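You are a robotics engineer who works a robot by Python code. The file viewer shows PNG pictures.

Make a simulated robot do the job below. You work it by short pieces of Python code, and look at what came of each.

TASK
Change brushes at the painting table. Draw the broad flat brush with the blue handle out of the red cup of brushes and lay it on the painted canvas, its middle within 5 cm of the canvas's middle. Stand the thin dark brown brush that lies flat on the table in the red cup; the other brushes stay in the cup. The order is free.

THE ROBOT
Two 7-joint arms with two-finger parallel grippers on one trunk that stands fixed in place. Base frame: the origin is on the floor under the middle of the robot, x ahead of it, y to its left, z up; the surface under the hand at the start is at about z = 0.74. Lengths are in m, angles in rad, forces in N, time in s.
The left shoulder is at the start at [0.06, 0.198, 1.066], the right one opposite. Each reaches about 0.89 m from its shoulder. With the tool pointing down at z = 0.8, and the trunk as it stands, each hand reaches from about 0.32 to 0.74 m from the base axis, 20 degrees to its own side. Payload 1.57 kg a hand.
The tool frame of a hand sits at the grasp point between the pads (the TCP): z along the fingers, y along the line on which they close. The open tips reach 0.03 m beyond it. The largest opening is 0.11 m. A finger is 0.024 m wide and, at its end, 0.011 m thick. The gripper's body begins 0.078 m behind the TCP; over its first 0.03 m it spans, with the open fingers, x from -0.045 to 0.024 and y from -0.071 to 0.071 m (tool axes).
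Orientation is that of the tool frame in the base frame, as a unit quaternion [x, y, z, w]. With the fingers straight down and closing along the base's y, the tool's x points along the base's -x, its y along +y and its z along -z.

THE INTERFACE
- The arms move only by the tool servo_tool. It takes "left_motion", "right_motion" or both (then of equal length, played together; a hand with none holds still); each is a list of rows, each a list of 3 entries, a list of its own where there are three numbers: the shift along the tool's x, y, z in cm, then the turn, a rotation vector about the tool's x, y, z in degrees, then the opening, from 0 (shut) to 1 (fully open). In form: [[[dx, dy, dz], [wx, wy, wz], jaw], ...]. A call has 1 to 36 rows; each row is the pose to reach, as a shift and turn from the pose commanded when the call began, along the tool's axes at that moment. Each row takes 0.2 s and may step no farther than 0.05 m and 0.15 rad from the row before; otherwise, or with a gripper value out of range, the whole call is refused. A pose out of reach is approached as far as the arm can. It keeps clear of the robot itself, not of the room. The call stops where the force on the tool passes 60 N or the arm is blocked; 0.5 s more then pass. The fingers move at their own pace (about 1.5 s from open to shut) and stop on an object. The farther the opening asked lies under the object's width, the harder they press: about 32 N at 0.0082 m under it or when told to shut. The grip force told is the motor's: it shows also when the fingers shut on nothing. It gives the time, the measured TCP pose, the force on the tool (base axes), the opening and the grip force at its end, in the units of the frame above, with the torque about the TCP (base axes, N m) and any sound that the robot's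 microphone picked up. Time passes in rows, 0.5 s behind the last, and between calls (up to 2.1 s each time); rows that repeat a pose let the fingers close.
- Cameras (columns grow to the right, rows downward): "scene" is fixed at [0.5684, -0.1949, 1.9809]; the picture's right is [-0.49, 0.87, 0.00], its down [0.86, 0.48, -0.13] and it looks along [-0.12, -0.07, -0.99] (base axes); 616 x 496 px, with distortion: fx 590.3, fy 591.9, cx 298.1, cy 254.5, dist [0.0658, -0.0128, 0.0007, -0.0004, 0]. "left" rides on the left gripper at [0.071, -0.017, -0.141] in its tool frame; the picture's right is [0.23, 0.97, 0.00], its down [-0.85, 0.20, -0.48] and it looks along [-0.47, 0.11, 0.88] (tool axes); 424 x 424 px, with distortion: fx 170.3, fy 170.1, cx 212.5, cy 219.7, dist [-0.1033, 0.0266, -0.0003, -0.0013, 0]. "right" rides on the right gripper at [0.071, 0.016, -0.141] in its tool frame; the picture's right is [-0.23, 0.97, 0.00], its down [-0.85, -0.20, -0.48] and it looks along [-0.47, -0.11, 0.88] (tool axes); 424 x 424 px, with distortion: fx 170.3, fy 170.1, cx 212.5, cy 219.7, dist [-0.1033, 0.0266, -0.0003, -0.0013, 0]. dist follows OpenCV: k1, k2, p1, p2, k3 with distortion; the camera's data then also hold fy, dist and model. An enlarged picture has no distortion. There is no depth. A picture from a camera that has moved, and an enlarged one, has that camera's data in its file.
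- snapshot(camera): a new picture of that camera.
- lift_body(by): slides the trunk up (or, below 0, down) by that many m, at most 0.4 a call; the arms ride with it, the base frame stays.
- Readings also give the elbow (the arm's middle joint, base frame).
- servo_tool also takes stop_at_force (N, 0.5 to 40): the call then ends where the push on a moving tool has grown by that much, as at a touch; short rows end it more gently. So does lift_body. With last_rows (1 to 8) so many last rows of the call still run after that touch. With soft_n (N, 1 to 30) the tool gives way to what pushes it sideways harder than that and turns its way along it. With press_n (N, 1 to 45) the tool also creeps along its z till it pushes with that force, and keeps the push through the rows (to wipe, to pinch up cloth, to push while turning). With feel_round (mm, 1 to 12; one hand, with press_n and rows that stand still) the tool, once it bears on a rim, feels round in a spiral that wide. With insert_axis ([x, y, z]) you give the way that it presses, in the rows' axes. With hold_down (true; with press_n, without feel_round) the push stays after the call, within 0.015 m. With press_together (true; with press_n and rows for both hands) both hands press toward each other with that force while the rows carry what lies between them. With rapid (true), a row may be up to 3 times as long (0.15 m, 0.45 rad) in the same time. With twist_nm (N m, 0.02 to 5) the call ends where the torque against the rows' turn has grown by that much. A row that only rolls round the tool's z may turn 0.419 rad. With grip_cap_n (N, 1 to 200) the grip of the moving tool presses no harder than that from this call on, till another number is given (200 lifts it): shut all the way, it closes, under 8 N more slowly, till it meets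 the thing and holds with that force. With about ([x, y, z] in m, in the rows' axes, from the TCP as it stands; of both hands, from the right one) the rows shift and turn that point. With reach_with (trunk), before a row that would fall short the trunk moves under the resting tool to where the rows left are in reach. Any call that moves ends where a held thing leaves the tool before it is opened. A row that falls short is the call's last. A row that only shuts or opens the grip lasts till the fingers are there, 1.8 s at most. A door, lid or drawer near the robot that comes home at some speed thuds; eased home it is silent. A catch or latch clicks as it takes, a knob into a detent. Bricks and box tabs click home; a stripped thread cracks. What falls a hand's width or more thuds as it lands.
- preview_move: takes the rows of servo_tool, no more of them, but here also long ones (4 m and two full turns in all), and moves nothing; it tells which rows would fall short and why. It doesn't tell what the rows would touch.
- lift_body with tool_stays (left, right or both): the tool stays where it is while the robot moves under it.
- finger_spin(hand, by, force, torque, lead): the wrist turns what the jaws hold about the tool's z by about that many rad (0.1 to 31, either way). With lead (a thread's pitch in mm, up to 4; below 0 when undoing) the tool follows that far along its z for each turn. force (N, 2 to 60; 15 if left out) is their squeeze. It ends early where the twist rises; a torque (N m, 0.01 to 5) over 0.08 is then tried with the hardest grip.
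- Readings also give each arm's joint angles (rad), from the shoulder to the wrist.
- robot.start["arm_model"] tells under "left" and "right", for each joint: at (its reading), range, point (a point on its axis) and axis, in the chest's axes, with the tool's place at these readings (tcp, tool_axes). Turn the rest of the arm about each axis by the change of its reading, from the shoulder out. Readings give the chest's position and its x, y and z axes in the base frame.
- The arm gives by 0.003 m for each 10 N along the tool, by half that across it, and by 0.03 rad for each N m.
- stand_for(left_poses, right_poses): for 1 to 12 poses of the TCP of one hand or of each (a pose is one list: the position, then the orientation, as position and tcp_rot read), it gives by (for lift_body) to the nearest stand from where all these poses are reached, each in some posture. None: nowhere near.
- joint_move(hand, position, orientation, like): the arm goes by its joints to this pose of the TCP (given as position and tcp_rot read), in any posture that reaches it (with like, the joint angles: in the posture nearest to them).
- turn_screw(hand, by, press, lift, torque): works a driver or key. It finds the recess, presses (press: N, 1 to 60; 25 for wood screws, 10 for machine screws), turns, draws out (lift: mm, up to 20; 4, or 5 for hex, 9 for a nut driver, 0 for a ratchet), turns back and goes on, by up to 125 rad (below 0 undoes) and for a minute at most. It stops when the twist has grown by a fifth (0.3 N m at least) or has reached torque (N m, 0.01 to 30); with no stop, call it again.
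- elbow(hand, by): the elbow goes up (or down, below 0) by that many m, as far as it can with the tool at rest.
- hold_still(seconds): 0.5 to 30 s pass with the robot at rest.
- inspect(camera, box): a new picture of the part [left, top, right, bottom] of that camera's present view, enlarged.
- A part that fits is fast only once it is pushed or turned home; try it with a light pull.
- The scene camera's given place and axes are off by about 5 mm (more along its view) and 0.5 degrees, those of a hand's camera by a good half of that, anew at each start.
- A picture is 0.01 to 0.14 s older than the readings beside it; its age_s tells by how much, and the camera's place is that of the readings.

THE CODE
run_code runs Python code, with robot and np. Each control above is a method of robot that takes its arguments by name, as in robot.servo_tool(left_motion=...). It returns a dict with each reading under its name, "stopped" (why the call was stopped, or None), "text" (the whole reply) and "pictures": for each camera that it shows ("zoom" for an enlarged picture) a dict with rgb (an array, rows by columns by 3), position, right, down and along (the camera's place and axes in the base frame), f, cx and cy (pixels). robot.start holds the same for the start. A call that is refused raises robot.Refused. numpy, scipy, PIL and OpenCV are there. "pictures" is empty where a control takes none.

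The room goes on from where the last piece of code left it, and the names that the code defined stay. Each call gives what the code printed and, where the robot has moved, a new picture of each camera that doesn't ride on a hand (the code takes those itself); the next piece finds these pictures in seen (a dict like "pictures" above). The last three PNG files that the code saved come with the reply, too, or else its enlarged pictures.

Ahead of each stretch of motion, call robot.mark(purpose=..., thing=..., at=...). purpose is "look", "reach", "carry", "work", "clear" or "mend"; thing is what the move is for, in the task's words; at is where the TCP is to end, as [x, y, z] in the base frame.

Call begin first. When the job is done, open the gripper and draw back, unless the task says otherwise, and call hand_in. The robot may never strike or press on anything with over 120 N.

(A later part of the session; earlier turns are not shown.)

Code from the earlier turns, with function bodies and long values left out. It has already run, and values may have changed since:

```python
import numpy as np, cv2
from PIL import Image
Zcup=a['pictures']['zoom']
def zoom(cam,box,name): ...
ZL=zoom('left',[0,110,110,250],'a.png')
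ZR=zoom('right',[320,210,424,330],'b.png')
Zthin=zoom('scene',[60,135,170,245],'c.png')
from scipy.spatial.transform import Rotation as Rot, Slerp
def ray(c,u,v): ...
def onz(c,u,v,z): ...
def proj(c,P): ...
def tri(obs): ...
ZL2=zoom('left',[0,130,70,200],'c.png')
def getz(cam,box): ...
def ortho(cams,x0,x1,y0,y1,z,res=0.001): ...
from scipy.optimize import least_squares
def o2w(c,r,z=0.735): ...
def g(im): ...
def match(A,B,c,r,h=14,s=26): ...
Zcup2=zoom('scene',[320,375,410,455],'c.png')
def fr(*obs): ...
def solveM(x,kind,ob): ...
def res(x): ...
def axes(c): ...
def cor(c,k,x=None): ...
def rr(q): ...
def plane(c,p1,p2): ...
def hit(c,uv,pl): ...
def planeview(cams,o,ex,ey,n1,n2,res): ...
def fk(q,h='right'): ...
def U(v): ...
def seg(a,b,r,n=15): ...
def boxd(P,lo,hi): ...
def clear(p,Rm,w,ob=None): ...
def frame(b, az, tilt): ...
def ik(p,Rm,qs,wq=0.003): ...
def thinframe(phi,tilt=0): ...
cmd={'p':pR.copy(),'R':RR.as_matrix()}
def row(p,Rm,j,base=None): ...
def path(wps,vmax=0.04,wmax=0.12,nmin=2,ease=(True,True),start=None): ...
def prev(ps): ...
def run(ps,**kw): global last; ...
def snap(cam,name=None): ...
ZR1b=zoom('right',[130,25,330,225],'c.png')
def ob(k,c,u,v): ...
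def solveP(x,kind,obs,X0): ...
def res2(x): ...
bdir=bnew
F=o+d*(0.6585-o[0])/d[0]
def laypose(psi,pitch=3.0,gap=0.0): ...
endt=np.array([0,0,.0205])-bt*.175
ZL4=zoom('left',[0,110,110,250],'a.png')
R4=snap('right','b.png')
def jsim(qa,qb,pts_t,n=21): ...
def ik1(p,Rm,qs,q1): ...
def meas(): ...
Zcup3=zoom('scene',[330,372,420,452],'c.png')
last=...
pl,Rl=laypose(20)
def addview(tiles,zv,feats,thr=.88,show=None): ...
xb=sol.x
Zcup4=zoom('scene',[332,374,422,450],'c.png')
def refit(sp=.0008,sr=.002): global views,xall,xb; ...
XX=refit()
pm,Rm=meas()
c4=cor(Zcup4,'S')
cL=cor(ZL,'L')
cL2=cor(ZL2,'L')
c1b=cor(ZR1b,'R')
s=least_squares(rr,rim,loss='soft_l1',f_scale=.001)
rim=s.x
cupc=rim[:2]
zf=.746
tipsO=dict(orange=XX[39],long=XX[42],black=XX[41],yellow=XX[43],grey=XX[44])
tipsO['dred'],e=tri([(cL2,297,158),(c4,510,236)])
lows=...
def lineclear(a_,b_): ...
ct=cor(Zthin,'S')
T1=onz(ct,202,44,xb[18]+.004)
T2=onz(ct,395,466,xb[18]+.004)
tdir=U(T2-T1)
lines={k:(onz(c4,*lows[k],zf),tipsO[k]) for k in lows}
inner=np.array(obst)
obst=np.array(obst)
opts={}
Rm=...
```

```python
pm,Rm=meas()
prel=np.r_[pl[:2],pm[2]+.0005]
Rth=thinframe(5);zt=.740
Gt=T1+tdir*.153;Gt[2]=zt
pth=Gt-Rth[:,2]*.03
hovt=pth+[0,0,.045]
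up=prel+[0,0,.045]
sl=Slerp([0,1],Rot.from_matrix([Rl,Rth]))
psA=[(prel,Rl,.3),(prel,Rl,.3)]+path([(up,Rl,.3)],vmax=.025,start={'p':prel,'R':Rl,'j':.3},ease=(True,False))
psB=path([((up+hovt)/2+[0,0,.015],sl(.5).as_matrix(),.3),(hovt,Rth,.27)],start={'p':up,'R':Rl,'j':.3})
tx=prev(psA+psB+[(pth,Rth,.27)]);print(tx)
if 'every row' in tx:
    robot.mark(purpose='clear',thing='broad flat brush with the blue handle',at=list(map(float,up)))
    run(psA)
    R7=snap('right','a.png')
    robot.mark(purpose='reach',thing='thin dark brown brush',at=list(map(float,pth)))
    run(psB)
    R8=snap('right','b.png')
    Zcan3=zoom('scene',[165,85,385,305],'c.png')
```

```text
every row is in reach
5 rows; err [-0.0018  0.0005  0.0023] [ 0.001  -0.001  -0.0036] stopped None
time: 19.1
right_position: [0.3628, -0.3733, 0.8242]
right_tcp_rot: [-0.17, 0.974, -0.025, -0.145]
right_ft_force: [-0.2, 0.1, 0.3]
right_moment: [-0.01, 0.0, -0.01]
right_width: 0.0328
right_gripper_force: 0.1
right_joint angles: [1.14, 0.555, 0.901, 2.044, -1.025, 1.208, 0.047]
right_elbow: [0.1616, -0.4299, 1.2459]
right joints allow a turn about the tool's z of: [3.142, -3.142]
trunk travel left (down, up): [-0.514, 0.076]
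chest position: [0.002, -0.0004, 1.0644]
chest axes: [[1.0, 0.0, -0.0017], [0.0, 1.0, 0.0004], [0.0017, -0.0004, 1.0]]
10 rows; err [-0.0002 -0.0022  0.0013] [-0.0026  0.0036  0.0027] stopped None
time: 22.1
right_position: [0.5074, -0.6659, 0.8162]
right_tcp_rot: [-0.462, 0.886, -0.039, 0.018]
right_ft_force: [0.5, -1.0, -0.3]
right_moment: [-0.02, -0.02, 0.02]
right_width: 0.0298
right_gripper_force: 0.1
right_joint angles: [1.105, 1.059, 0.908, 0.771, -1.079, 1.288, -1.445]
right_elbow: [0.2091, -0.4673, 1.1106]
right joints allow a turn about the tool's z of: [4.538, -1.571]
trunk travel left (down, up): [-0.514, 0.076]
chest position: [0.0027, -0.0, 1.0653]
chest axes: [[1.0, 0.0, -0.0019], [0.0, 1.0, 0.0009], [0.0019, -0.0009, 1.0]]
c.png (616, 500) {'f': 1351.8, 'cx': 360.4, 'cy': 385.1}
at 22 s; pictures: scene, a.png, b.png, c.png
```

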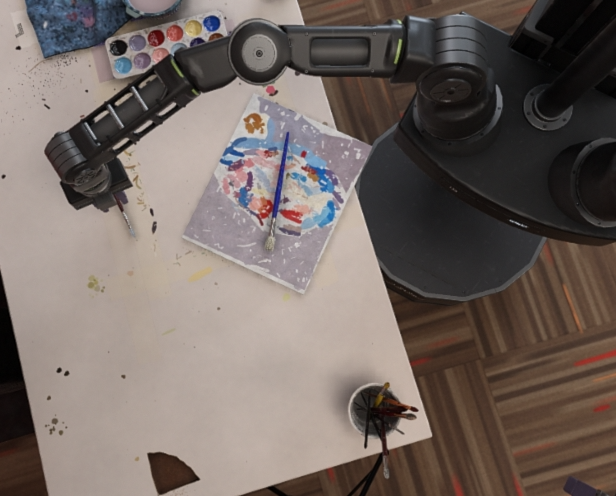

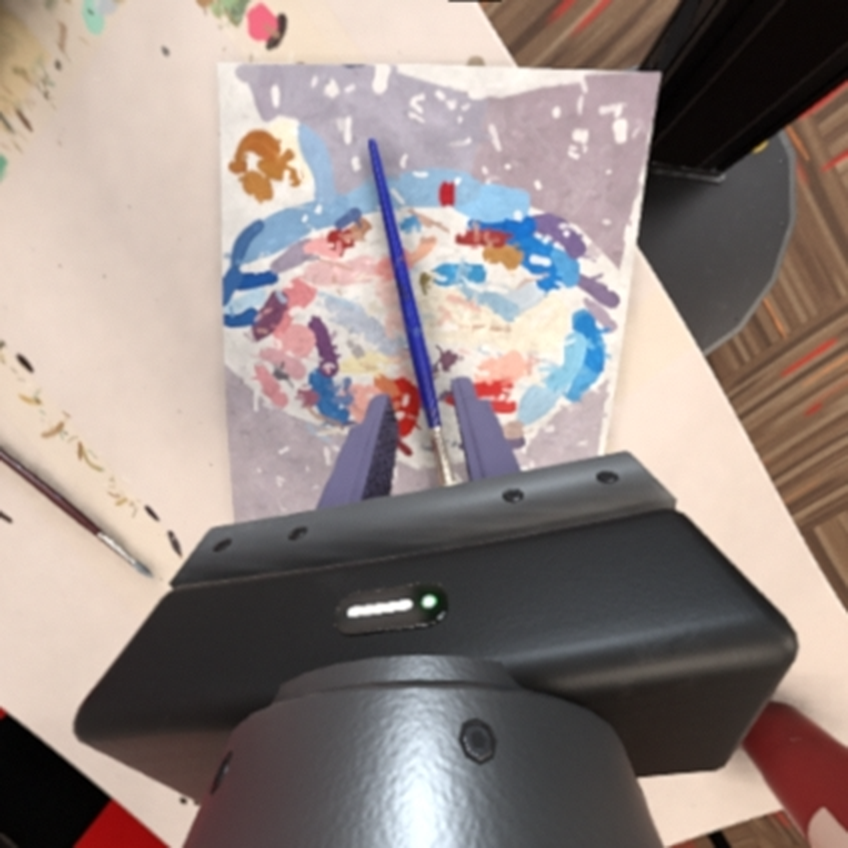

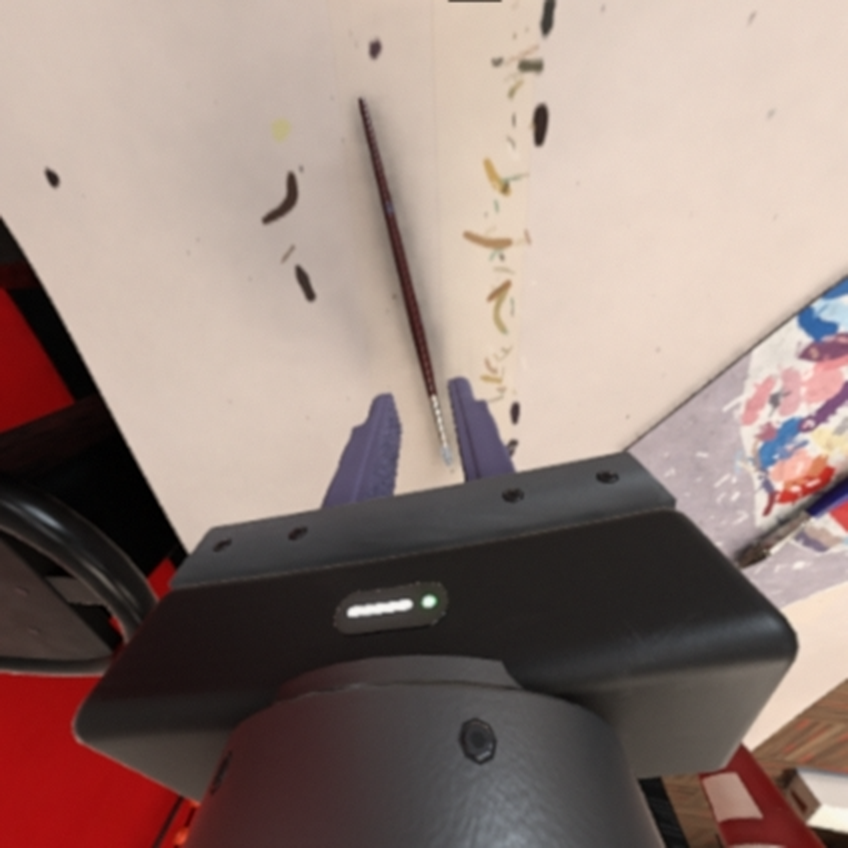

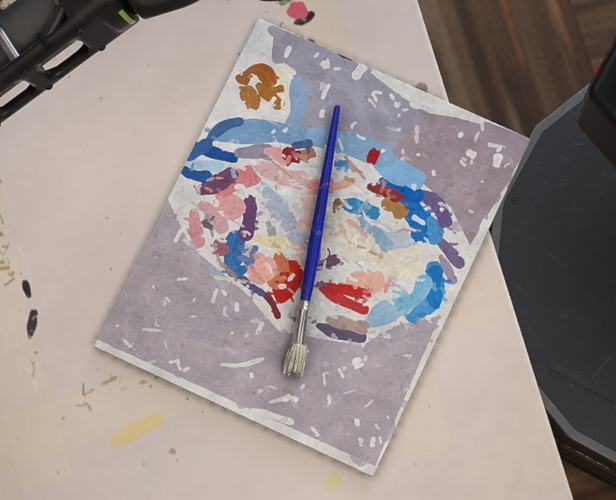

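```python
cc3=cor(Zcan3,'S');bm=(onz(cc3,337,106,.749)+onz(cc3,293,378,.749))/2
cm_=np.mean([onz(cc3,*uv,.744) for uv in[(529,139),(373,475),(94,346),(258,18)]],0);print(bm,cm_,np.linalg.norm((bm-cm_)[:2]))
ZR8=zoom('right',[110,40,310,240],'a.png')
c8=cor(ZR8,'R');print(proj(c8,[T1,T1+tdir*.163,T2]))
R8t=[getz('right',[x,y,x+120,y+120]) for x in (90,180) for y in (0,70,140)]
oV=ortho([cor(c,'R') for c in R8t],.39,.59,-.82,-.58,.744,res=.00025)
for P in(T1,T2,Gt): cv2.circle(oV,(int((P[1]+.82)/.00025),int((P[0]-.39)/.00025)),4,(0,255,0),-1)
Image.fromarray(oV).save('b.png')
```

```text
[ 0.3192 -0.3888  0.749 ] [ 0.3198 -0.3902  0.744 ] 0.0015576185942726172
a.png (424, 424) {'f': 325.4, 'cx': 216.0, 'cy': 382.9}
[[153.388   30.3917]
 [225.0748 342.5475]
 [241.4463 413.836 ]]
at 22 s; pictures: a.png, b.png
```

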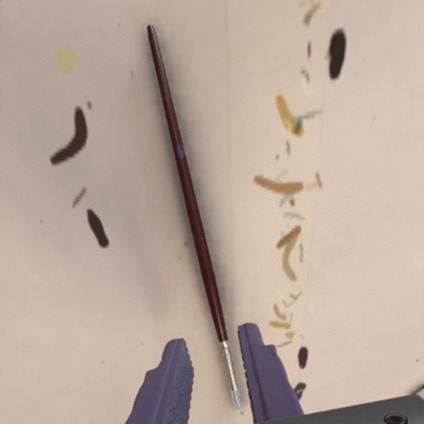

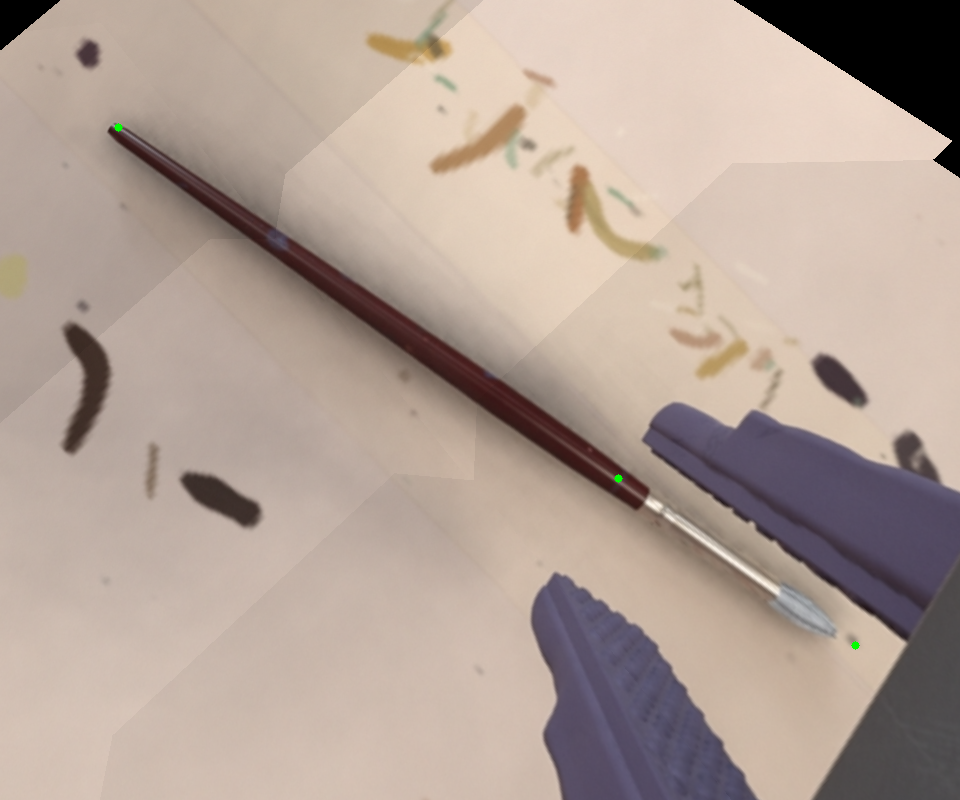

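```python
pth2=pth+np.array([.0005,.0003,0])
run(path([(pth2+[0,0,.007],Rth,.21)],vmax=.02))
run([(pth2+[0,0,dz],Rth,.21) for dz in np.arange(.0055,-.0012,-.0013)],stop_at_force=2.0)
def corners():
    pm,Rm=meas();w=last['right_width']/2
    return np.array([(pm+Rm@np.array([x,y,.03]))[2] for y in(-w-.009,-w,w,w+.009) for x in(-.012,.012)])
print(corners())
ZR9=zoom('right',[160,150,280,270],'a.png')
```

```text
2 rows; err [-0.0002 -0.0001 -0.0006] [0.0028 0.0062 0.001 ] stopped None
time: 23.1
right_position: [0.5079, -0.6635, 0.7763]
right_tcp_rot: [-0.461, 0.886, -0.036, 0.018]
right_ft_force: [-0.5, -0.1, 0.2]
right_moment: [-0.03, 0.01, -0.01]
right_width: 0.0233
right_gripper_force: 0.1
right_joint angles: [1.091, 1.131, 0.874, 0.728, -1.086, 1.243, -1.461]
right_elbow: [0.218, -0.4632, 1.0848]
right joints allow a turn about the tool's z of: [4.538, -1.571]
trunk travel left (down, up): [-0.514, 0.076]
chest position: [0.0028, -0.0, 1.0653]
chest axes: [[1.0, 0.0, -0.0019], [0.0, 1.0, 0.0009], [0.0019, -0.0009, 1.0]]
6 rows; err [-0.0008 -0.0008  0.003 ] [ 0.0029  0.0062 -0.0016] stopped stopped in row 6 (right hand): the force on the tool changed by as much as was asked; the commanded pose now lies on the row's line, as far along as the tool got
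time: 25.1
right_position: [0.5073, -0.6642, 0.7719]
right_tcp_rot: [-0.46, 0.887, -0.036, 0.018]
right_ft_force: [-0.8, -0.2, 0.7]
right_moment: [0.01, 0.02, -0.01]
right_width: 0.0233
right_gripper_force: 0.1
right_joint angles: [1.089, 1.141, 0.869, 0.721, -1.084, 1.236, -1.464]
right_elbow: [0.2217, -0.4658, 1.0845]
right joints allow a turn about the tool's z of: [4.538, -1.571]
trunk travel left (down, up): [-0.514, 0.076]
chest position: [0.0027, -0.0, 1.0653]
chest axes: [[1.0, -0.0001, -0.0018], [0.0001, 1.0, 0.0009], [0.0018, -0.0009, 1.0]]
stopped in row 6 (right hand): the force on the tool changed by as much as was asked; the commanded pose now lies on the row's line, as far along as the tool got
[0.7436 0.7437 0.7429 0.7429 0.741  0.7411 0.7403 0.7404]
a.png (424, 424) {'f': 582.8, 'cx': 184.4, 'cy': 247.0}
at 25 s; pictures: scene, a.png
```

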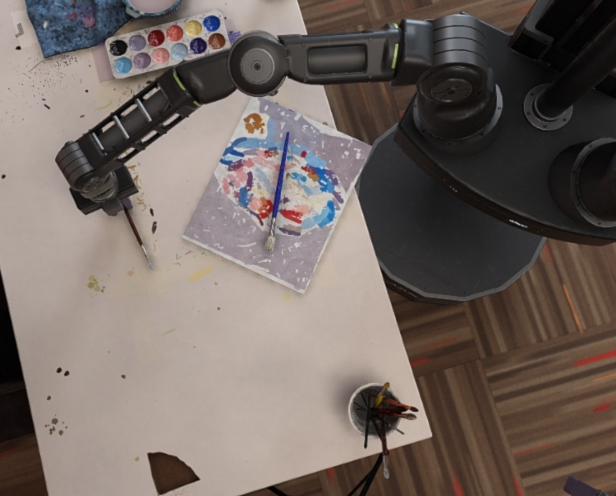

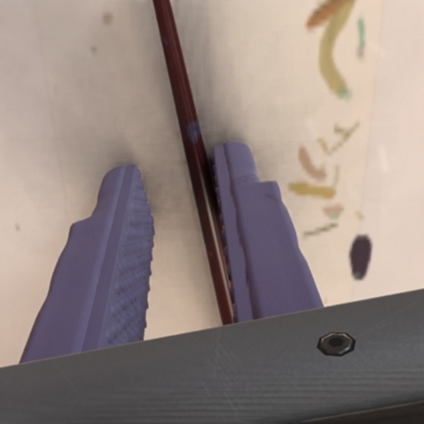

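```python
Zthin2=zoom('scene',[80,170,190,280],'a.png')
R9=snap('right','b.png')
R9t=[getz('right',[x,y,x+120,y+120]) for x in (90,180) for y in (0,70,140)]
oV=ortho([cor(c,'R') for c in R9t],.44,.66,-.76,-.50,.744,res=.0004)
oV2=ortho([cor(Zthin2,'S')],.44,.66,-.76,-.50,.7426,res=.0004)
Image.fromarray(np.hstack([oV,oV2])).save('c.png')
```

```text
a.png (616, 500) {'f': 2702.6, 'cx': 1049.1, 'cy': 384.5}
at 25 s; pictures: a.png, b.png, c.png
```

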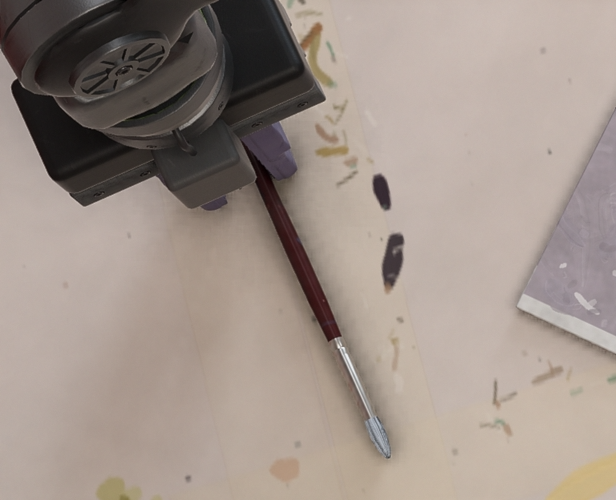

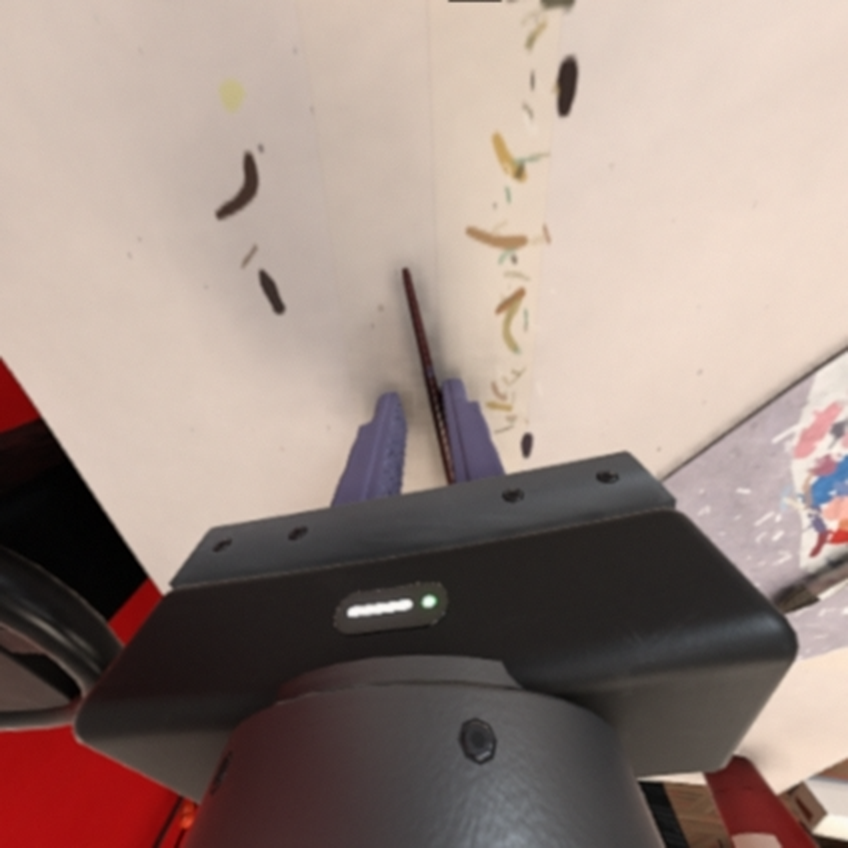

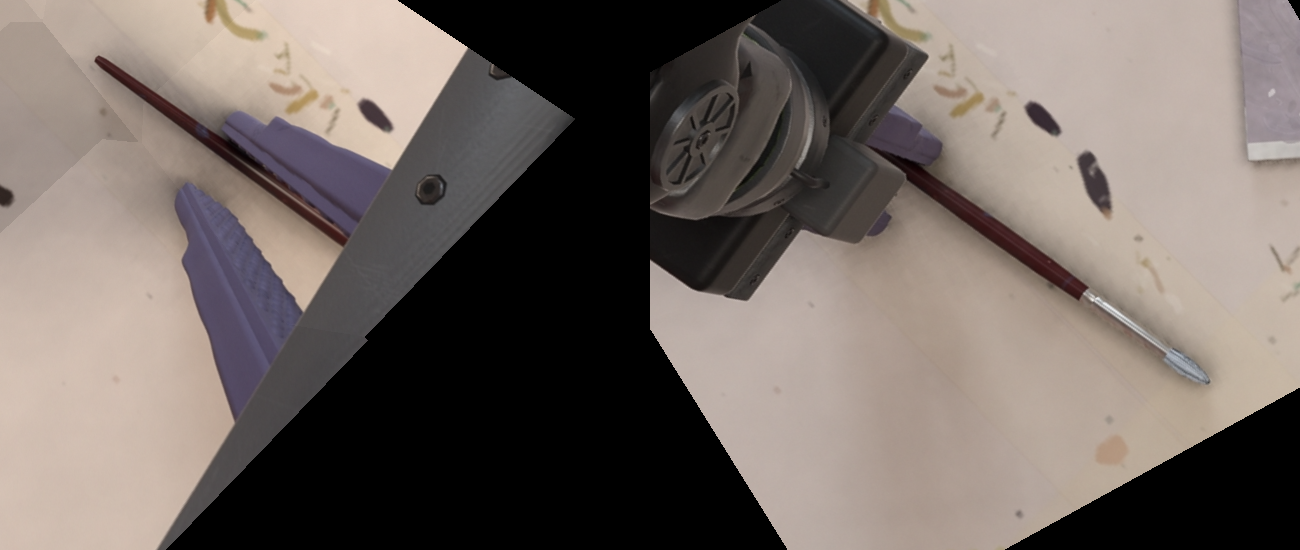

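```python
T1=np.array([.4636,-.7216,.743]);Tf=np.array([.558,-.5864,.743]);tdir=U(Tf-T1)
Rth=thinframe(3)
Gt=Tf-tdir*.0115;Gt[2]=.7403
pth=Gt-Rth[:,2]*.03
pa=cmd['p'].copy();sl=Slerp([0,1],Rot.from_matrix([cmd['R'],Rth]))
nn=np.array([-tdir[1],tdir[0],0])
ps=[(pa+[0,0,.006]+nn*.002,cmd['R'],.21),(pa+(pth-pa)*.2+[0,0,.012]+nn*.003,sl(.2).as_matrix(),.21),(pa+(pth-pa)*.55+[0,0,.013]+nn*.002,sl(.55).as_matrix(),.21),(pa+(pth-pa)*.88+[0,0,.011],sl(.9).as_matrix(),.21),(pth+[0,0,.006],Rth,.21)]
tx=prev(ps+[(pth,Rth,.21)]);print(tx)
if 'every row' in tx:
    robot.mark(purpose='mend',thing='thin dark brown brush',at=list(map(float,pth)))
    run(ps)
    run([(pth+[0,0,dz],Rth,.21) for dz in np.arange(.0045,-.0022,-.0013)],stop_at_force=2.0)
    print(corners())
    ZR10=zoom('right',[110,40,310,240],'a.png')
    Zthin3=zoom('scene',[80,170,190,280],'b.png')
```

```text
every row is in reach
5 rows; err [-0.0025 -0.0004  0.    ] [-0.0085 -0.0043 -0.0028] stopped None
time: 26.4
right_position: [0.5476, -0.5953, 0.7763]
right_tcp_rot: [-0.461, 0.887, -0.028, 0.012]
right_ft_force: [0.3, 0.3, -0.7]
right_moment: [0.01, 0.03, 0.03]
right_width: 0.0233
right_gripper_force: 0.1
right_joint angles: [1.004, 1.098, 0.826, 0.867, -1.084, 1.22, -1.274]
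right_elbow: [0.2338, -0.4517, 1.1004]
right joints allow a turn about the tool's z of: [4.538, -1.745]
trunk travel left (down, up): [-0.514, 0.076]
chest position: [0.0029, 0.0001, 1.0653]
chest axes: [[1.0, -0.0001, -0.0021], [0.0001, 1.0, 0.0008], [0.0021, -0.0008, 1.0]]
6 rows; err [-0.0005  0.0015  0.0027] [-0.0076 -0.0061 -0.0027] stopped stopped in row 6 (right hand): the force on the tool changed by as much as was asked; the commanded pose now lies on the row's line, as far along as the tool got
time: 28.0
right_position: [0.5496, -0.5934, 0.771]
right_tcp_rot: [-0.461, 0.887, -0.028, 0.013]
right_ft_force: [0.0, -0.3, 1.1]
right_moment: [0.0, -0.01, 0.01]
right_width: 0.0232
right_gripper_force: 0.1
right_joint angles: [0.997, 1.11, 0.82, 0.855, -1.084, 1.216, -1.278]
right_elbow: [0.2394, -0.4517, 1.098]
right joints allow a turn about the tool's z of: [4.538, -1.745]
trunk travel left (down, up): [-0.514, 0.076]
chest position: [0.0028, 0.0001, 1.0653]
chest axes: [[1.0, 0.0, -0.002], [0.0, 1.0, 0.0008], [0.002, -0.0008, 1.0]]
stopped in row 6 (right hand): the force on the tool changed by as much as was asked; the commanded pose now lies on the row's line, as far along as the tool got
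[0.7423 0.7424 0.7417 0.7418 0.7403 0.7404 0.7398 0.7398]
a.png (424, 424) {'f': 325.4, 'cx': 216.0, 'cy': 382.9}
b.png (616, 500) {'f': 2702.6, 'cx': 1049.1, 'cy': 384.5}
at 28 s; pictures: scene, a.png, b.png
```

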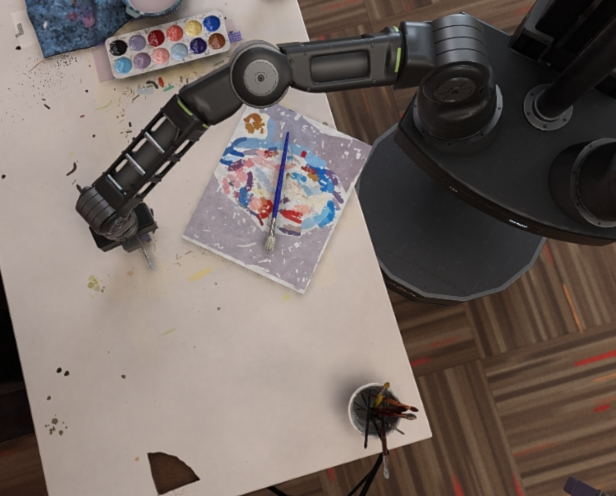

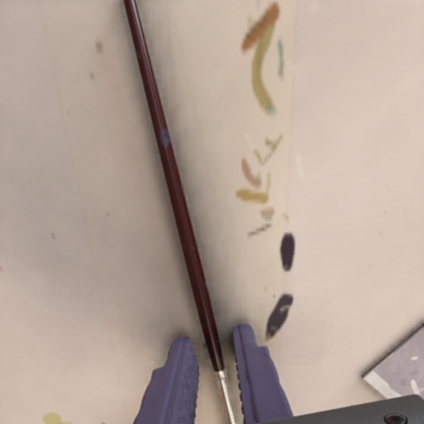

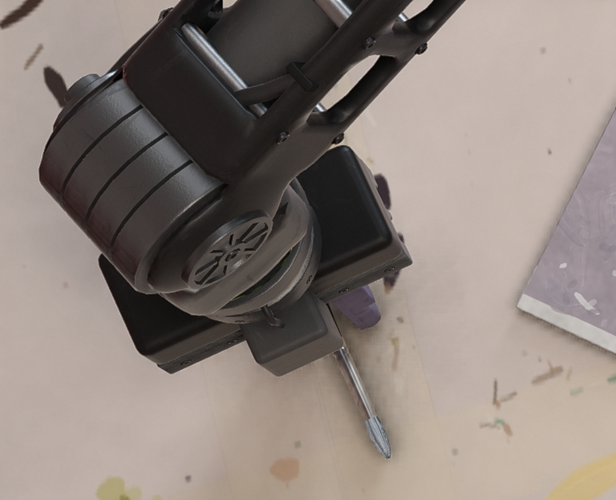

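```python
cmd['R']=Rot.from_rotvec([-.0029,-.0062,.0016]).as_matrix()@Rth;cmd['p']=np.array([pth[0]+.0008,pth[1]+.0008,.771])
pc=cmd['p']-[0,0,.0007];Rc=cmd['R'].copy()
robot.mark(purpose='reach',thing='thin dark brown brush',at=list(map(float,pc)))
run([(pc,Rc,0.)],grip_cap_n=22)
print(corners());pgr,Rgr=meas()
A0=np.array([.6234,.0087,.7451]);Ri=frame(bdir,18,0);pin=A0+bdir*.157-Ri[:,2]*.027
if .003<last['right_width']<.009:
    robot.mark(purpose='carry',thing='thin dark brown brush',at=list(map(float,pin)))
    run(path([(pc+[0,.01,.06],Rc,0.)],vmax=.03))
ZR11=zoom('right',[100,0,340,240],'a.png')
R11=snap('right','b.png')
```

```text
1 rows; err [-0.001   0.0012  0.0002] [-0.002   0.0037 -0.0061] stopped None
time: 29.4
right_position: [0.5499, -0.5929, 0.7705]
right_tcp_rot: [-0.46, 0.887, -0.026, 0.012]
right_ft_force: [-0.4, -0.1, 1.0]
right_moment: [-0.03, -0.01, 0.04]
right_width: 0.0059
right_gripper_force: 26.1
right_joint angles: [0.991, 1.115, 0.819, 0.843, -1.082, 1.223, -1.281]
right_elbow: [0.2388, -0.45, 1.0931]
right joints allow a turn about the tool's z of: [4.538, -1.745]
trunk travel left (down, up): [-0.514, 0.076]
chest position: [0.0028, 0.0002, 1.0654]
chest axes: [[1.0, 0.0, -0.002], [0.0, 1.0, 0.0008], [0.002, -0.0008, 1.0]]
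[0.7412 0.7413 0.7407 0.7407 0.7403 0.7404 0.7398 0.7399]
3 rows; err [-0.002  -0.0006  0.0015] [-0.002   0.0037 -0.0061] stopped None
time: 30.4
right_position: [0.5489, -0.5847, 0.8318]
right_tcp_rot: [-0.46, 0.887, -0.026, 0.012]
right_ft_force: [-0.4, 1.1, -0.7]
right_moment: [-0.04, 0.01, 0.02]
right_width: 0.0059
right_gripper_force: 25.7
right_joint angles: [0.974, 0.972, 0.778, 0.92, -0.979, 1.269, -1.265]
right_elbow: [0.2308, -0.4486, 1.1399]
right joints allow a turn about the tool's z of: [4.538, -1.745]
trunk travel left (down, up): [-0.514, 0.076]
chest position: [0.0029, 0.0002, 1.065]
chest axes: [[1.0, 0.0, -0.0021], [0.0, 1.0, 0.0007], [0.0021, -0.0007, 1.0]]
a.png (424, 424) {'f': 271.7, 'cx': 197.8, 'cy': 389.4}
at 30 s; pictures: scene, a.png, b.png
```

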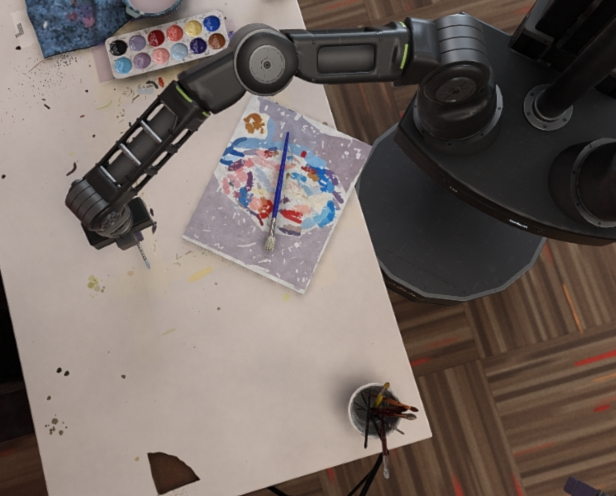

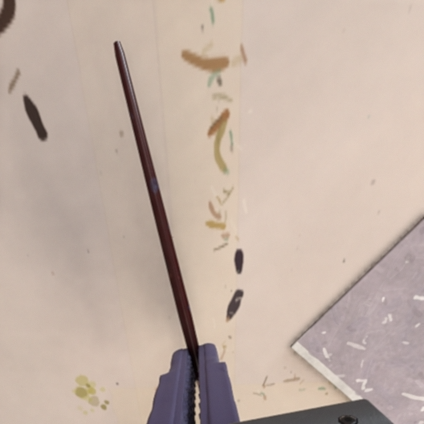

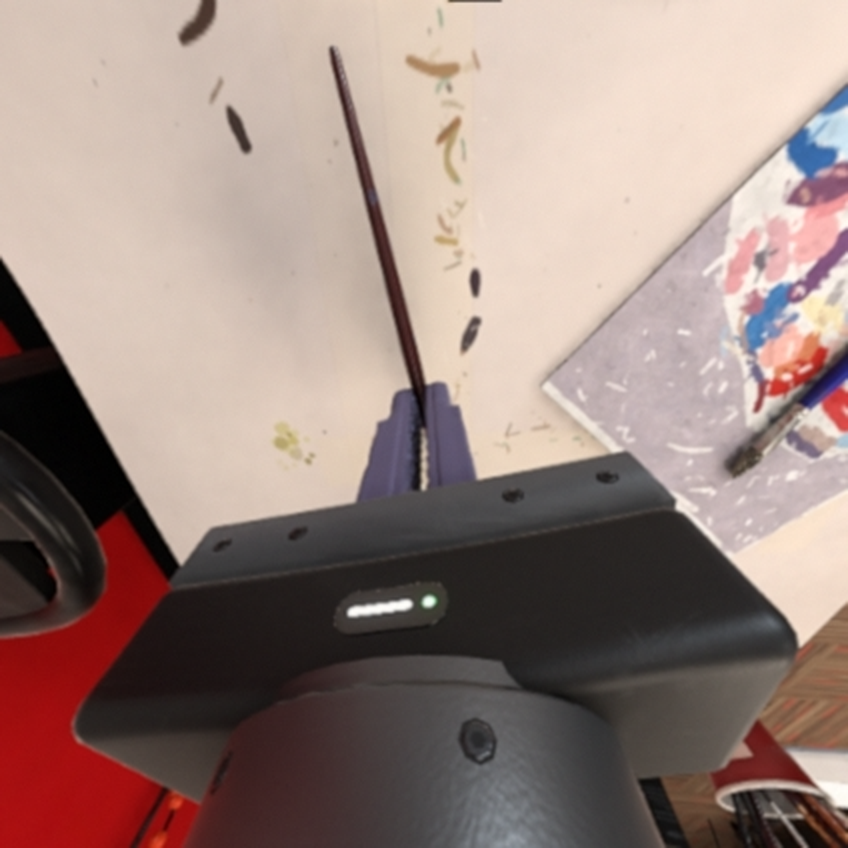

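```python
pm,Rm=meas()
et=Rgr.T@(T1-pgr);print(et)
o,d=ray(cor(ZR11,'R'),117,42);o=Rm.T@(o-pm);d=Rm.T@d;print(o+d*(et[0]-o[0])/d[0],o+d*(et[2]-o[2])/d[2])
et=np.array([.155,0,.027])
for az in(10,18,25):
    Ri=frame(bdir,az,0)
    def inpose(s_,Ri=Ri): return A0+bdir*s_-Ri@et
    sl=Slerp([0,1],Rot.from_matrix([cmd['R'],Ri]))
    ps=path([(np.array([.60,-.40,.97]),sl(.5).as_matrix(),0.),(inpose(.158),Ri,0.)])
    print(az,len(ps),prev(ps+[(inpose(.08),Ri,0),(inpose(.004),Ri,0),(inpose(.004)-Ri[:,2]*.06,Ri,0)]),clear(inpose(.004),Ri,.025))
    if az==18: print(np.array([np.r_[p_,p_+R_@et] for p_,R_,j in ps]))
```

```text
[ 0.1548 -0.002   0.0281]
[ 0.1548 -0.0017  0.0327] [ 0.1527 -0.0012  0.0281]
10 17 every row is in reach {'f+': 0.015, 'f-': 0.02, 'body': 0.017, 'back': 0.046, 'cam': 0.053}
18 17 every row is in reach {'f+': 0.019, 'f-': 0.02, 'body': 0.024, 'back': 0.053, 'cam': 0.06}
[[ 0.5531 -0.577   0.8374  0.4642 -0.7026  0.8048]
 [ 0.5573 -0.5626  0.8516  0.4656 -0.6829  0.8081]
 [ 0.5637 -0.5407  0.8726  0.4691 -0.6516  0.8133]
 [ 0.5701 -0.5182  0.893   0.4742 -0.6183  0.8186]
 [ 0.5766 -0.4947  0.9126  0.481  -0.5828  0.8239]
 [ 0.5831 -0.4699  0.931   0.4895 -0.5449  0.8292]
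 [ 0.5898 -0.4435  0.9479  0.4996 -0.5044  0.8343]
 [ 0.5966 -0.415   0.9631  0.5114 -0.4614  0.8392]
 [ 0.6035 -0.3844  0.9763  0.5248 -0.4155  0.8437]
 [ 0.6105 -0.3514  0.9875  0.5397 -0.3671  0.8479]
 [ 0.6177 -0.3165  0.997   0.556  -0.3168  0.8522]
 [ 0.6249 -0.2799  1.005   0.5735 -0.2649  0.857 ]
 [ 0.6322 -0.242   1.0118  0.592  -0.2122  0.8626]
 [ 0.6396 -0.2031  1.0178  0.6114 -0.1591  0.8694]
 [ 0.647  -0.1636  1.0232  0.6315 -0.1062  0.8775]
 [ 0.652  -0.1371  1.0266  0.6451 -0.0713  0.8838]
 [ 0.6545 -0.1238  1.0283  0.652  -0.054   0.8873]]
25 16 every row is in reach {'f+': 0.022, 'f-': 0.02, 'body': 0.031, 'back': 0.06, 'cam': 0.068}
at 30 s; pictures: scene
```

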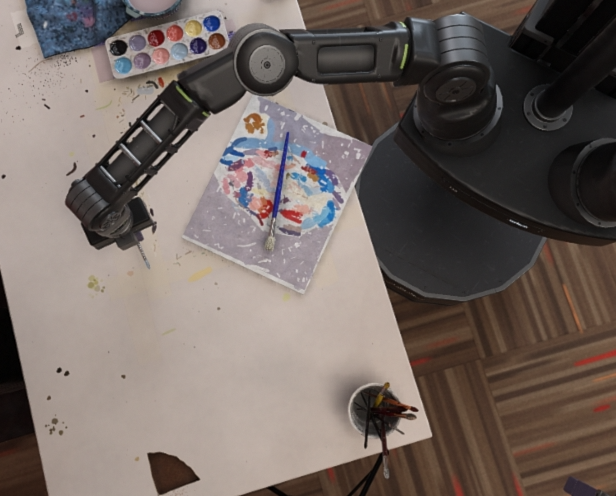

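```python
et=np.array([.154,-.0015,.029])
Ri=frame(bdir,18,0)
def inpose(s_): return A0+bdir*s_-Ri@et
sl=Slerp([0,1],Rot.from_matrix([cmd['R'],Ri]))
ps=path([(np.array([.60,-.40,.975]),sl(.5).as_matrix(),0.),(inpose(.155),Ri,0.)])
run(ps)
ZR12=zoom('right',[100,0,340,240],'a.png')
ZS12=zoom('scene',[280,370,420,470],'b.png')
ZL12=zoom('left',[0,110,110,250],'c.png')
```

```text
17 rows; err [-0.0001  0.0018 -0.0014] [ 0.0026 -0.0017 -0.0022] stopped None
time: 35.0
right_position: [0.6514, -0.1197, 1.024]
right_tcp_rot: [0.05, 0.724, 0.256, 0.639]
right_ft_force: [-0.2, 0.7, -0.2]
right_moment: [0.01, -0.04, 0.02]
right_width: 0.0059
right_gripper_force: 25.6
right_joint angles: [1.007, 0.944, 1.14, 2.19, -0.194, -0.768, -0.632]
right_elbow: [0.2286, -0.4474, 1.1533]
right joints allow a turn about the tool's z of: [5.061, -5.061]
trunk travel left (down, up): [-0.514, 0.076]
chest position: [0.0031, -0.0002, 1.0664]
chest axes: [[1.0, 0.0, -0.0019], [0.0, 1.0, 0.0002], [0.0019, -0.0002, 1.0]]
a.png (424, 424) {'f': 271.7, 'cx': 197.8, 'cy': 389.4}
b.png (616, 500) {'f': 2610.1, 'cx': 79.6, 'cy': -474.1}
c.png (424, 424) {'f': 466.8, 'cx': 669.0, 'cy': 331.6}
at 35 s; pictures: scene, a.png, b.png, c.png
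```

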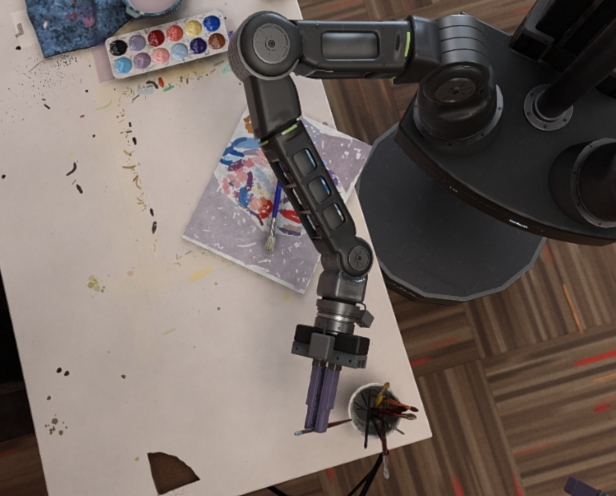

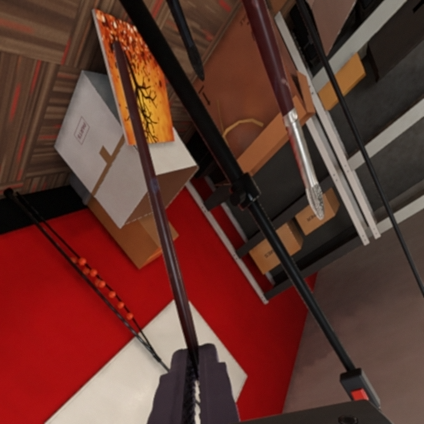

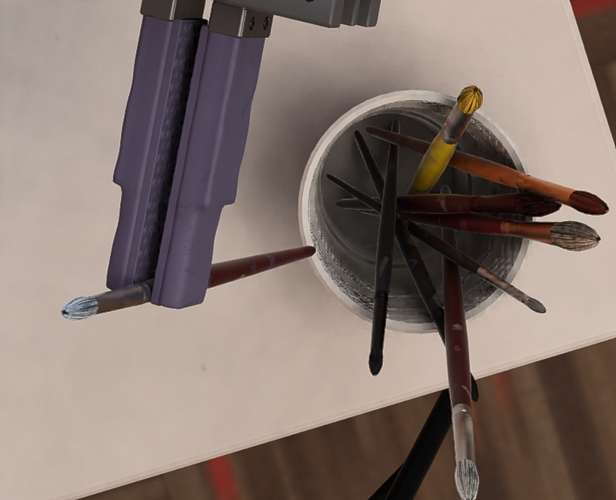

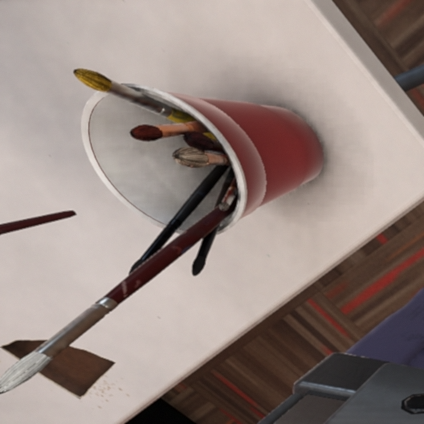

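```python
pm,Rm=meas()
cs,cl,crr=cor(ZS12,'S'),cor(ZL12,'L'),cor(ZR12,'R')
E2,e=tri([(cl,75,212.5),(crr,117,42),(cs,311,250.5)]);print(E2,e,Rm.T@(E2-pm))
Eb,e=tri([(cor(ZL4,'L'),56,216),(cor(R4,'R'),175.5,39.5),(cor(Zcup3,'S'),133,300)]);print(Eb,e)
dl=E2-Eb;print('offset from blue line',dl-bdir*(dl@bdir),dl@bdir)
print('dir',-Rm[:,0],bdir)
ps_=plane(cs,(311,250.5),(152,291));pl_=plane(cl,(75,212.5),(0,228));pr_=plane(crr,(117,42),(190,345))
print(U(np.cross(ps_[0],pr_[0])),U(np.cross(pl_[0],pr_[0])))
im=ZS12['rgb'].copy();u=U(pm+Rm@np.array([0,0,.027])-E2);print(u)
for s_ in np.arange(0,.156,.0155):
    cv2.circle(im,tuple(np.round(proj(cs,E2-bdir*s_)[0]).astype(int)),2,(0,255,0),-1)
    cv2.circle(im,tuple(np.round(proj(cs,Eb-bdir*(s_-dl@bdir))[0]).astype(int)),1,(80,80,255),-1)
Image.fromarray(im[70:350,270:560]).resize((870,840),Image.LANCZOS).save('a.png')
P=E2-bdir*(E2[2]-rim[2])/bdir[2];print('at rim',P,np.linalg.norm(P[:2]-cupc))
P=E2-bdir*(E2[2]-.748)/bdir[2];print('at floor',P,np.linalg.norm(P[:2]-cupc),(E2[2]-.748)/bdir[2])
```

```text
[ 0.649  -0.0517  0.8847] [0.0003, 0.0002, 0.0003] [ 0.1528 -0.0011  0.0259]
[ 0.6516 -0.0579  0.8907] [0.0007, 0.0009, 0.0003]
offset from blue line [-0.0011  0.0029  0.0015] -0.008329672152923698
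dir [ 0.1788 -0.3994  0.8992] [ 0.1812 -0.3966  0.8999]
[ 0.1977 -0.4073  0.8916] [ 0.1649 -0.4147  0.8949]
[ 0.1836 -0.3907  0.902 ]
at rim [ 0.6427 -0.0379  0.8535] 0.03441953779561545
at floor [0.6215 0.0085 0.748 ] 0.02563361796897956 0.15190170647852355
at 35 s; pictures: a.png
```

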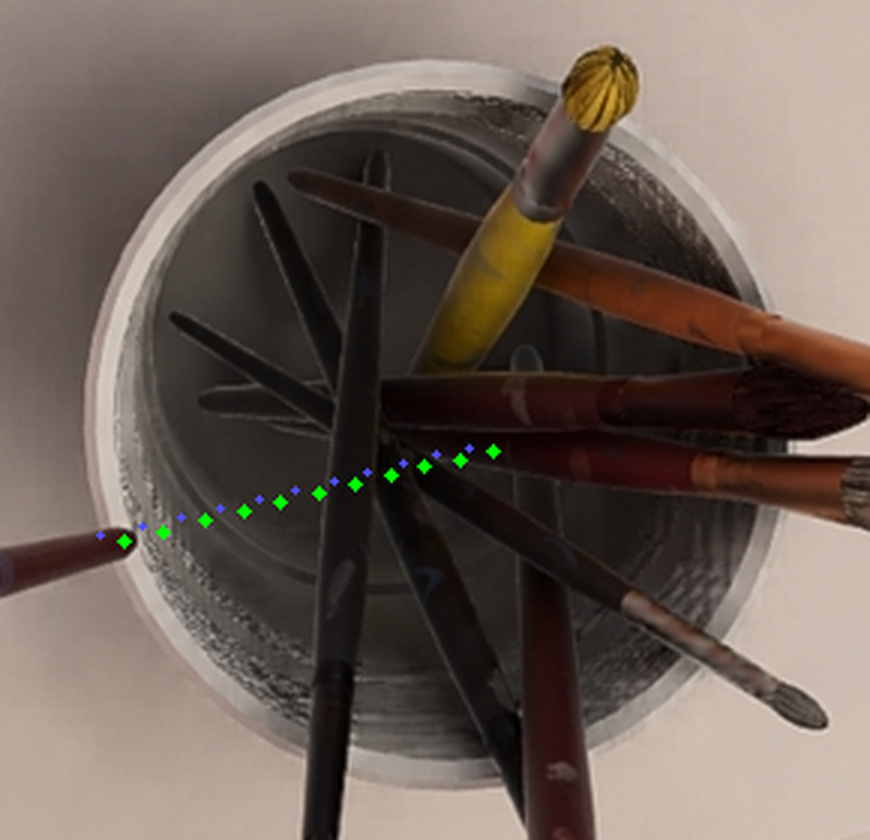

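```python
pi0=cmd['p']+np.array([.0012,-.0036,-.0018])
run(path([(pi0-bdir*.025,Ri,0.),(pi0-bdir*.10,Ri,0.)],vmax=.016))
pm,Rm=meas();et=np.array([.1528,-.0011,.0259]);e_=pm+Rm@et;dl=e_-Eb;print(e_,dl-bdir*(dl@bdir))
ZR13=zoom('right',[100,0,340,240],'a.png')
ZS13=zoom('scene',[280,370,420,470],'b.png')
ZL13=zoom('left',[0,110,110,250],'c.png')
```

```text
8 rows; err [ 0.0004 -0.0005  0.0022] [ 0.0001 -0.0028  0.0007] stopped None
time: 37.1
right_position: [0.635, -0.0859, 0.9358]
right_tcp_rot: [0.048, 0.724, 0.256, 0.639]
right_ft_force: [0.3, 0.3, 0.1]
right_moment: [0.0, -0.01, 0.0]
right_width: 0.0059
right_gripper_force: 25.6
right_joint angles: [0.929, 1.189, 0.956, 2.175, -0.394, -0.929, -0.674]
right_elbow: [0.2591, -0.4334, 1.0817]
right joints allow a turn about the tool's z of: [4.887, -4.887]
trunk travel left (down, up): [-0.514, 0.076]
chest position: [0.0031, -0.0001, 1.066]
chest axes: [[1.0, 0.0, -0.002], [0.0, 1.0, 0.0001], [0.002, -0.0001, 1.0]]
[ 0.6325 -0.0183  0.7964] [-0.0002 -0.0016 -0.0007]
a.png (424, 424) {'f': 271.7, 'cx': 197.8, 'cy': 389.4}
b.png (616, 500) {'f': 2610.1, 'cx': 79.6, 'cy': -474.1}
c.png (424, 424) {'f': 466.8, 'cx': 669.0, 'cy': 331.6}
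at 37 s; pictures: scene, a.png, b.png, c.png
```

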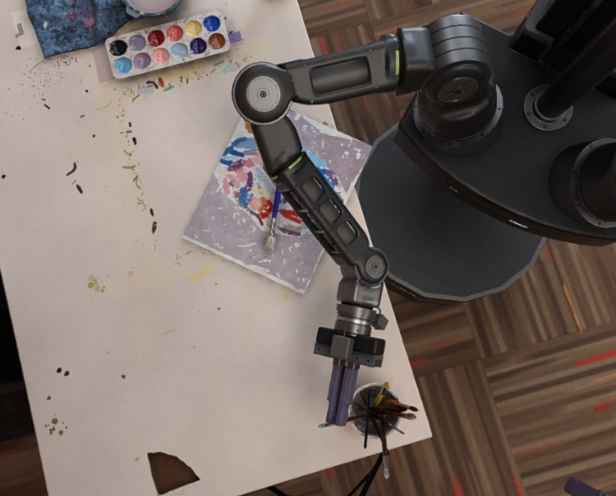

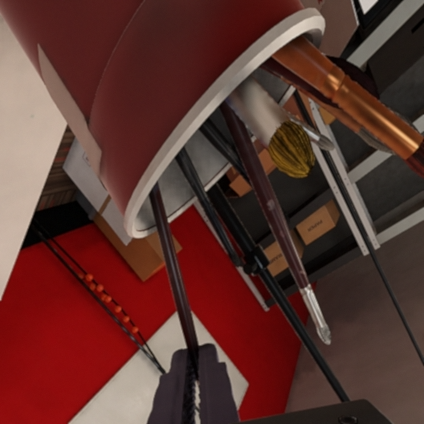

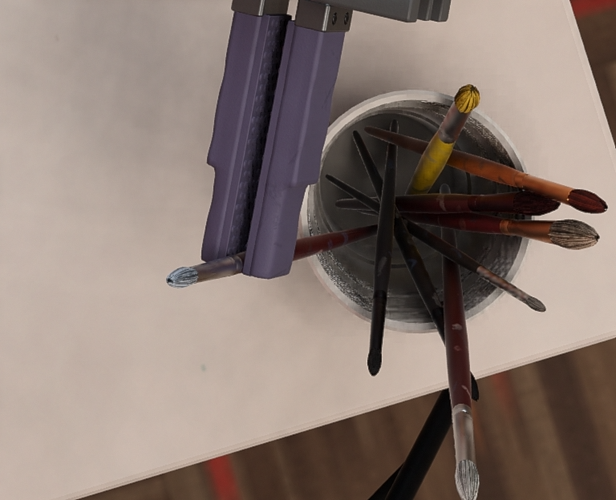

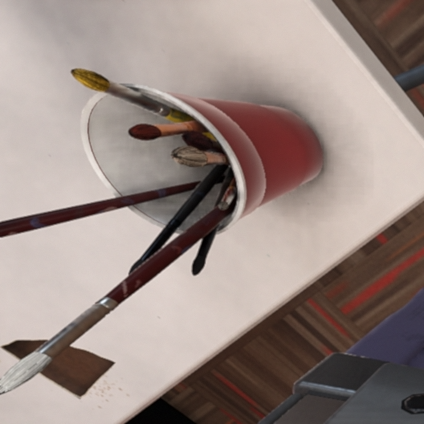

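```python
pa=cmd['p'].copy()
run([(pa-bdir*s_,Ri,0.) for s_ in np.linspace(.005,.051,11)],stop_at_force=2.5)
pm,Rm=meas();e_=pm+Rm@et;dl=e_-Eb;print(e_,dl-bdir*(dl@bdir),clear(pm,Rm,.03))
ZR14=zoom('right',[100,0,340,240],'a.png')
ZS14=zoom('scene',[280,370,420,470],'b.png')
ZL14=zoom('left',[0,110,110,250],'c.png')
```

```text
11 rows; err [-0.0012 -0.0008  0.0023] [ 0.0013 -0.0022 -0.0007] stopped None
time: 39.7
right_position: [0.6241, -0.066, 0.89]
right_tcp_rot: [0.049, 0.724, 0.256, 0.639]
right_ft_force: [0.4, 0.1, -0.1]
right_moment: [0.0, -0.01, 0.01]
right_width: 0.0059
right_gripper_force: 25.5
right_joint angles: [0.895, 1.321, 0.871, 2.136, -0.497, -0.998, -0.693]
right_elbow: [0.2712, -0.424, 1.0416]
right joints allow a turn about the tool's z of: [4.712, -3.491]
trunk travel left (down, up): [-0.514, 0.076]
chest position: [0.0032, 0.0, 1.0661]
chest axes: [[1.0, 0.0, -0.002], [0.0, 1.0, 0.0], [0.002, 0.0, 1.0]]
[0.6216 0.0018 0.7507] [-0.0018 -0.0018 -0.0004] {'f+': 0.022, 'f-': 0.021, 'body': 0.027, 'back': 0.056, 'cam': 0.063}
a.png (424, 424) {'f': 271.7, 'cx': 197.8, 'cy': 389.4}
b.png (616, 500) {'f': 2610.1, 'cx': 79.6, 'cy': -474.1}
c.png (424, 424) {'f': 466.8, 'cx': 669.0, 'cy': 331.6}
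at 40 s; pictures: scene, a.png, b.png, c.png
```

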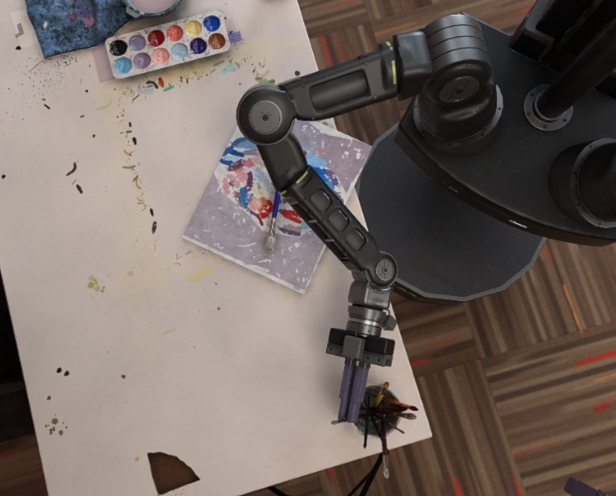

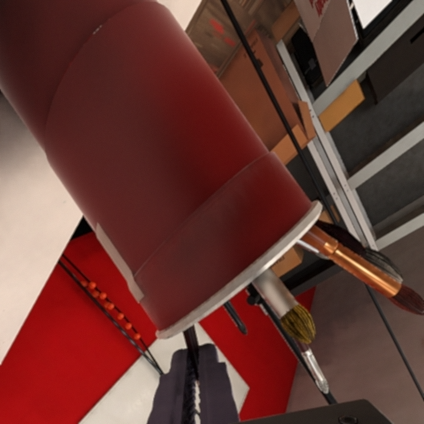

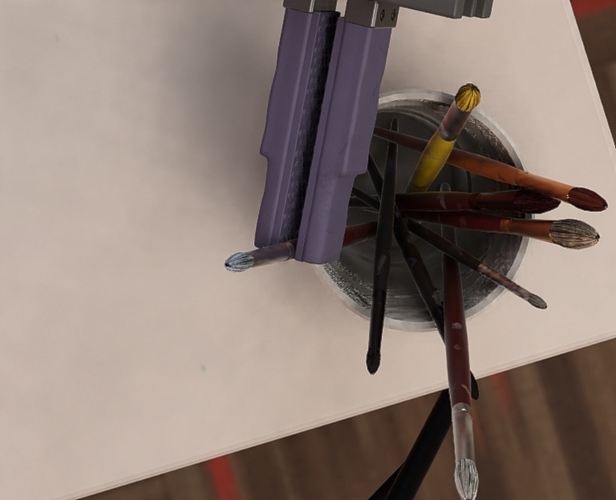

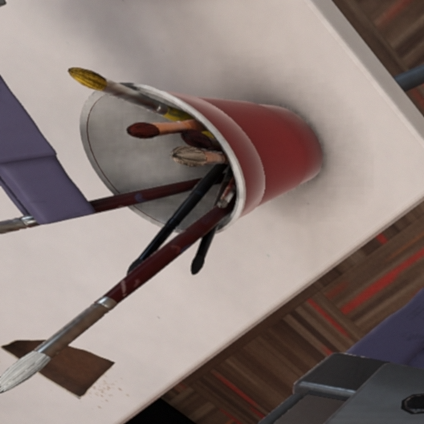

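```python
pa=cmd['p'].copy()
pb=pa-Ri[:,2]*.04+[0,-.002,.008]
pe=pa-Ri[:,2]*.10+[0,-.06,.10]
ps=[(pa,Ri,.27),(pa,Ri,.27)]+path([(pb,Ri,.27),(pe,Ri,.6)],vmax=.03,start={'p':pa,'R':Ri,'j':.27})
tx=prev(ps);cl_=[min(clear(p_,R_,j*.11).values()) for p_,R_,j in ps];print(tx,cl_)
if 'every row' in tx and min(cl_)>.012:
    robot.mark(purpose='clear',thing='thin dark brown brush',at=list(map(float,pe)))
    run(ps)
    R15=snap('right','a.png')
    ZS15=zoom('scene',[310,365,430,485],'b.png')
    ZL15=zoom('left',[0,110,110,250],'c.png')
```

```text
right hand would fall short: row 9, 10 (row 9: joint 4 at its end (1 is at the shoulder); short by 0.008 m and 0.0 rad; the last pose is in reach with the trunk moved by 0.05 m; with reach_with the robot looks for a place from which the rows are in reach) [0.019, 0.019, 0.02, 0.024, 0.034, 0.05, 0.074, 0.104, 0.126, 0.137]
at 40 s; pictures: scene
```

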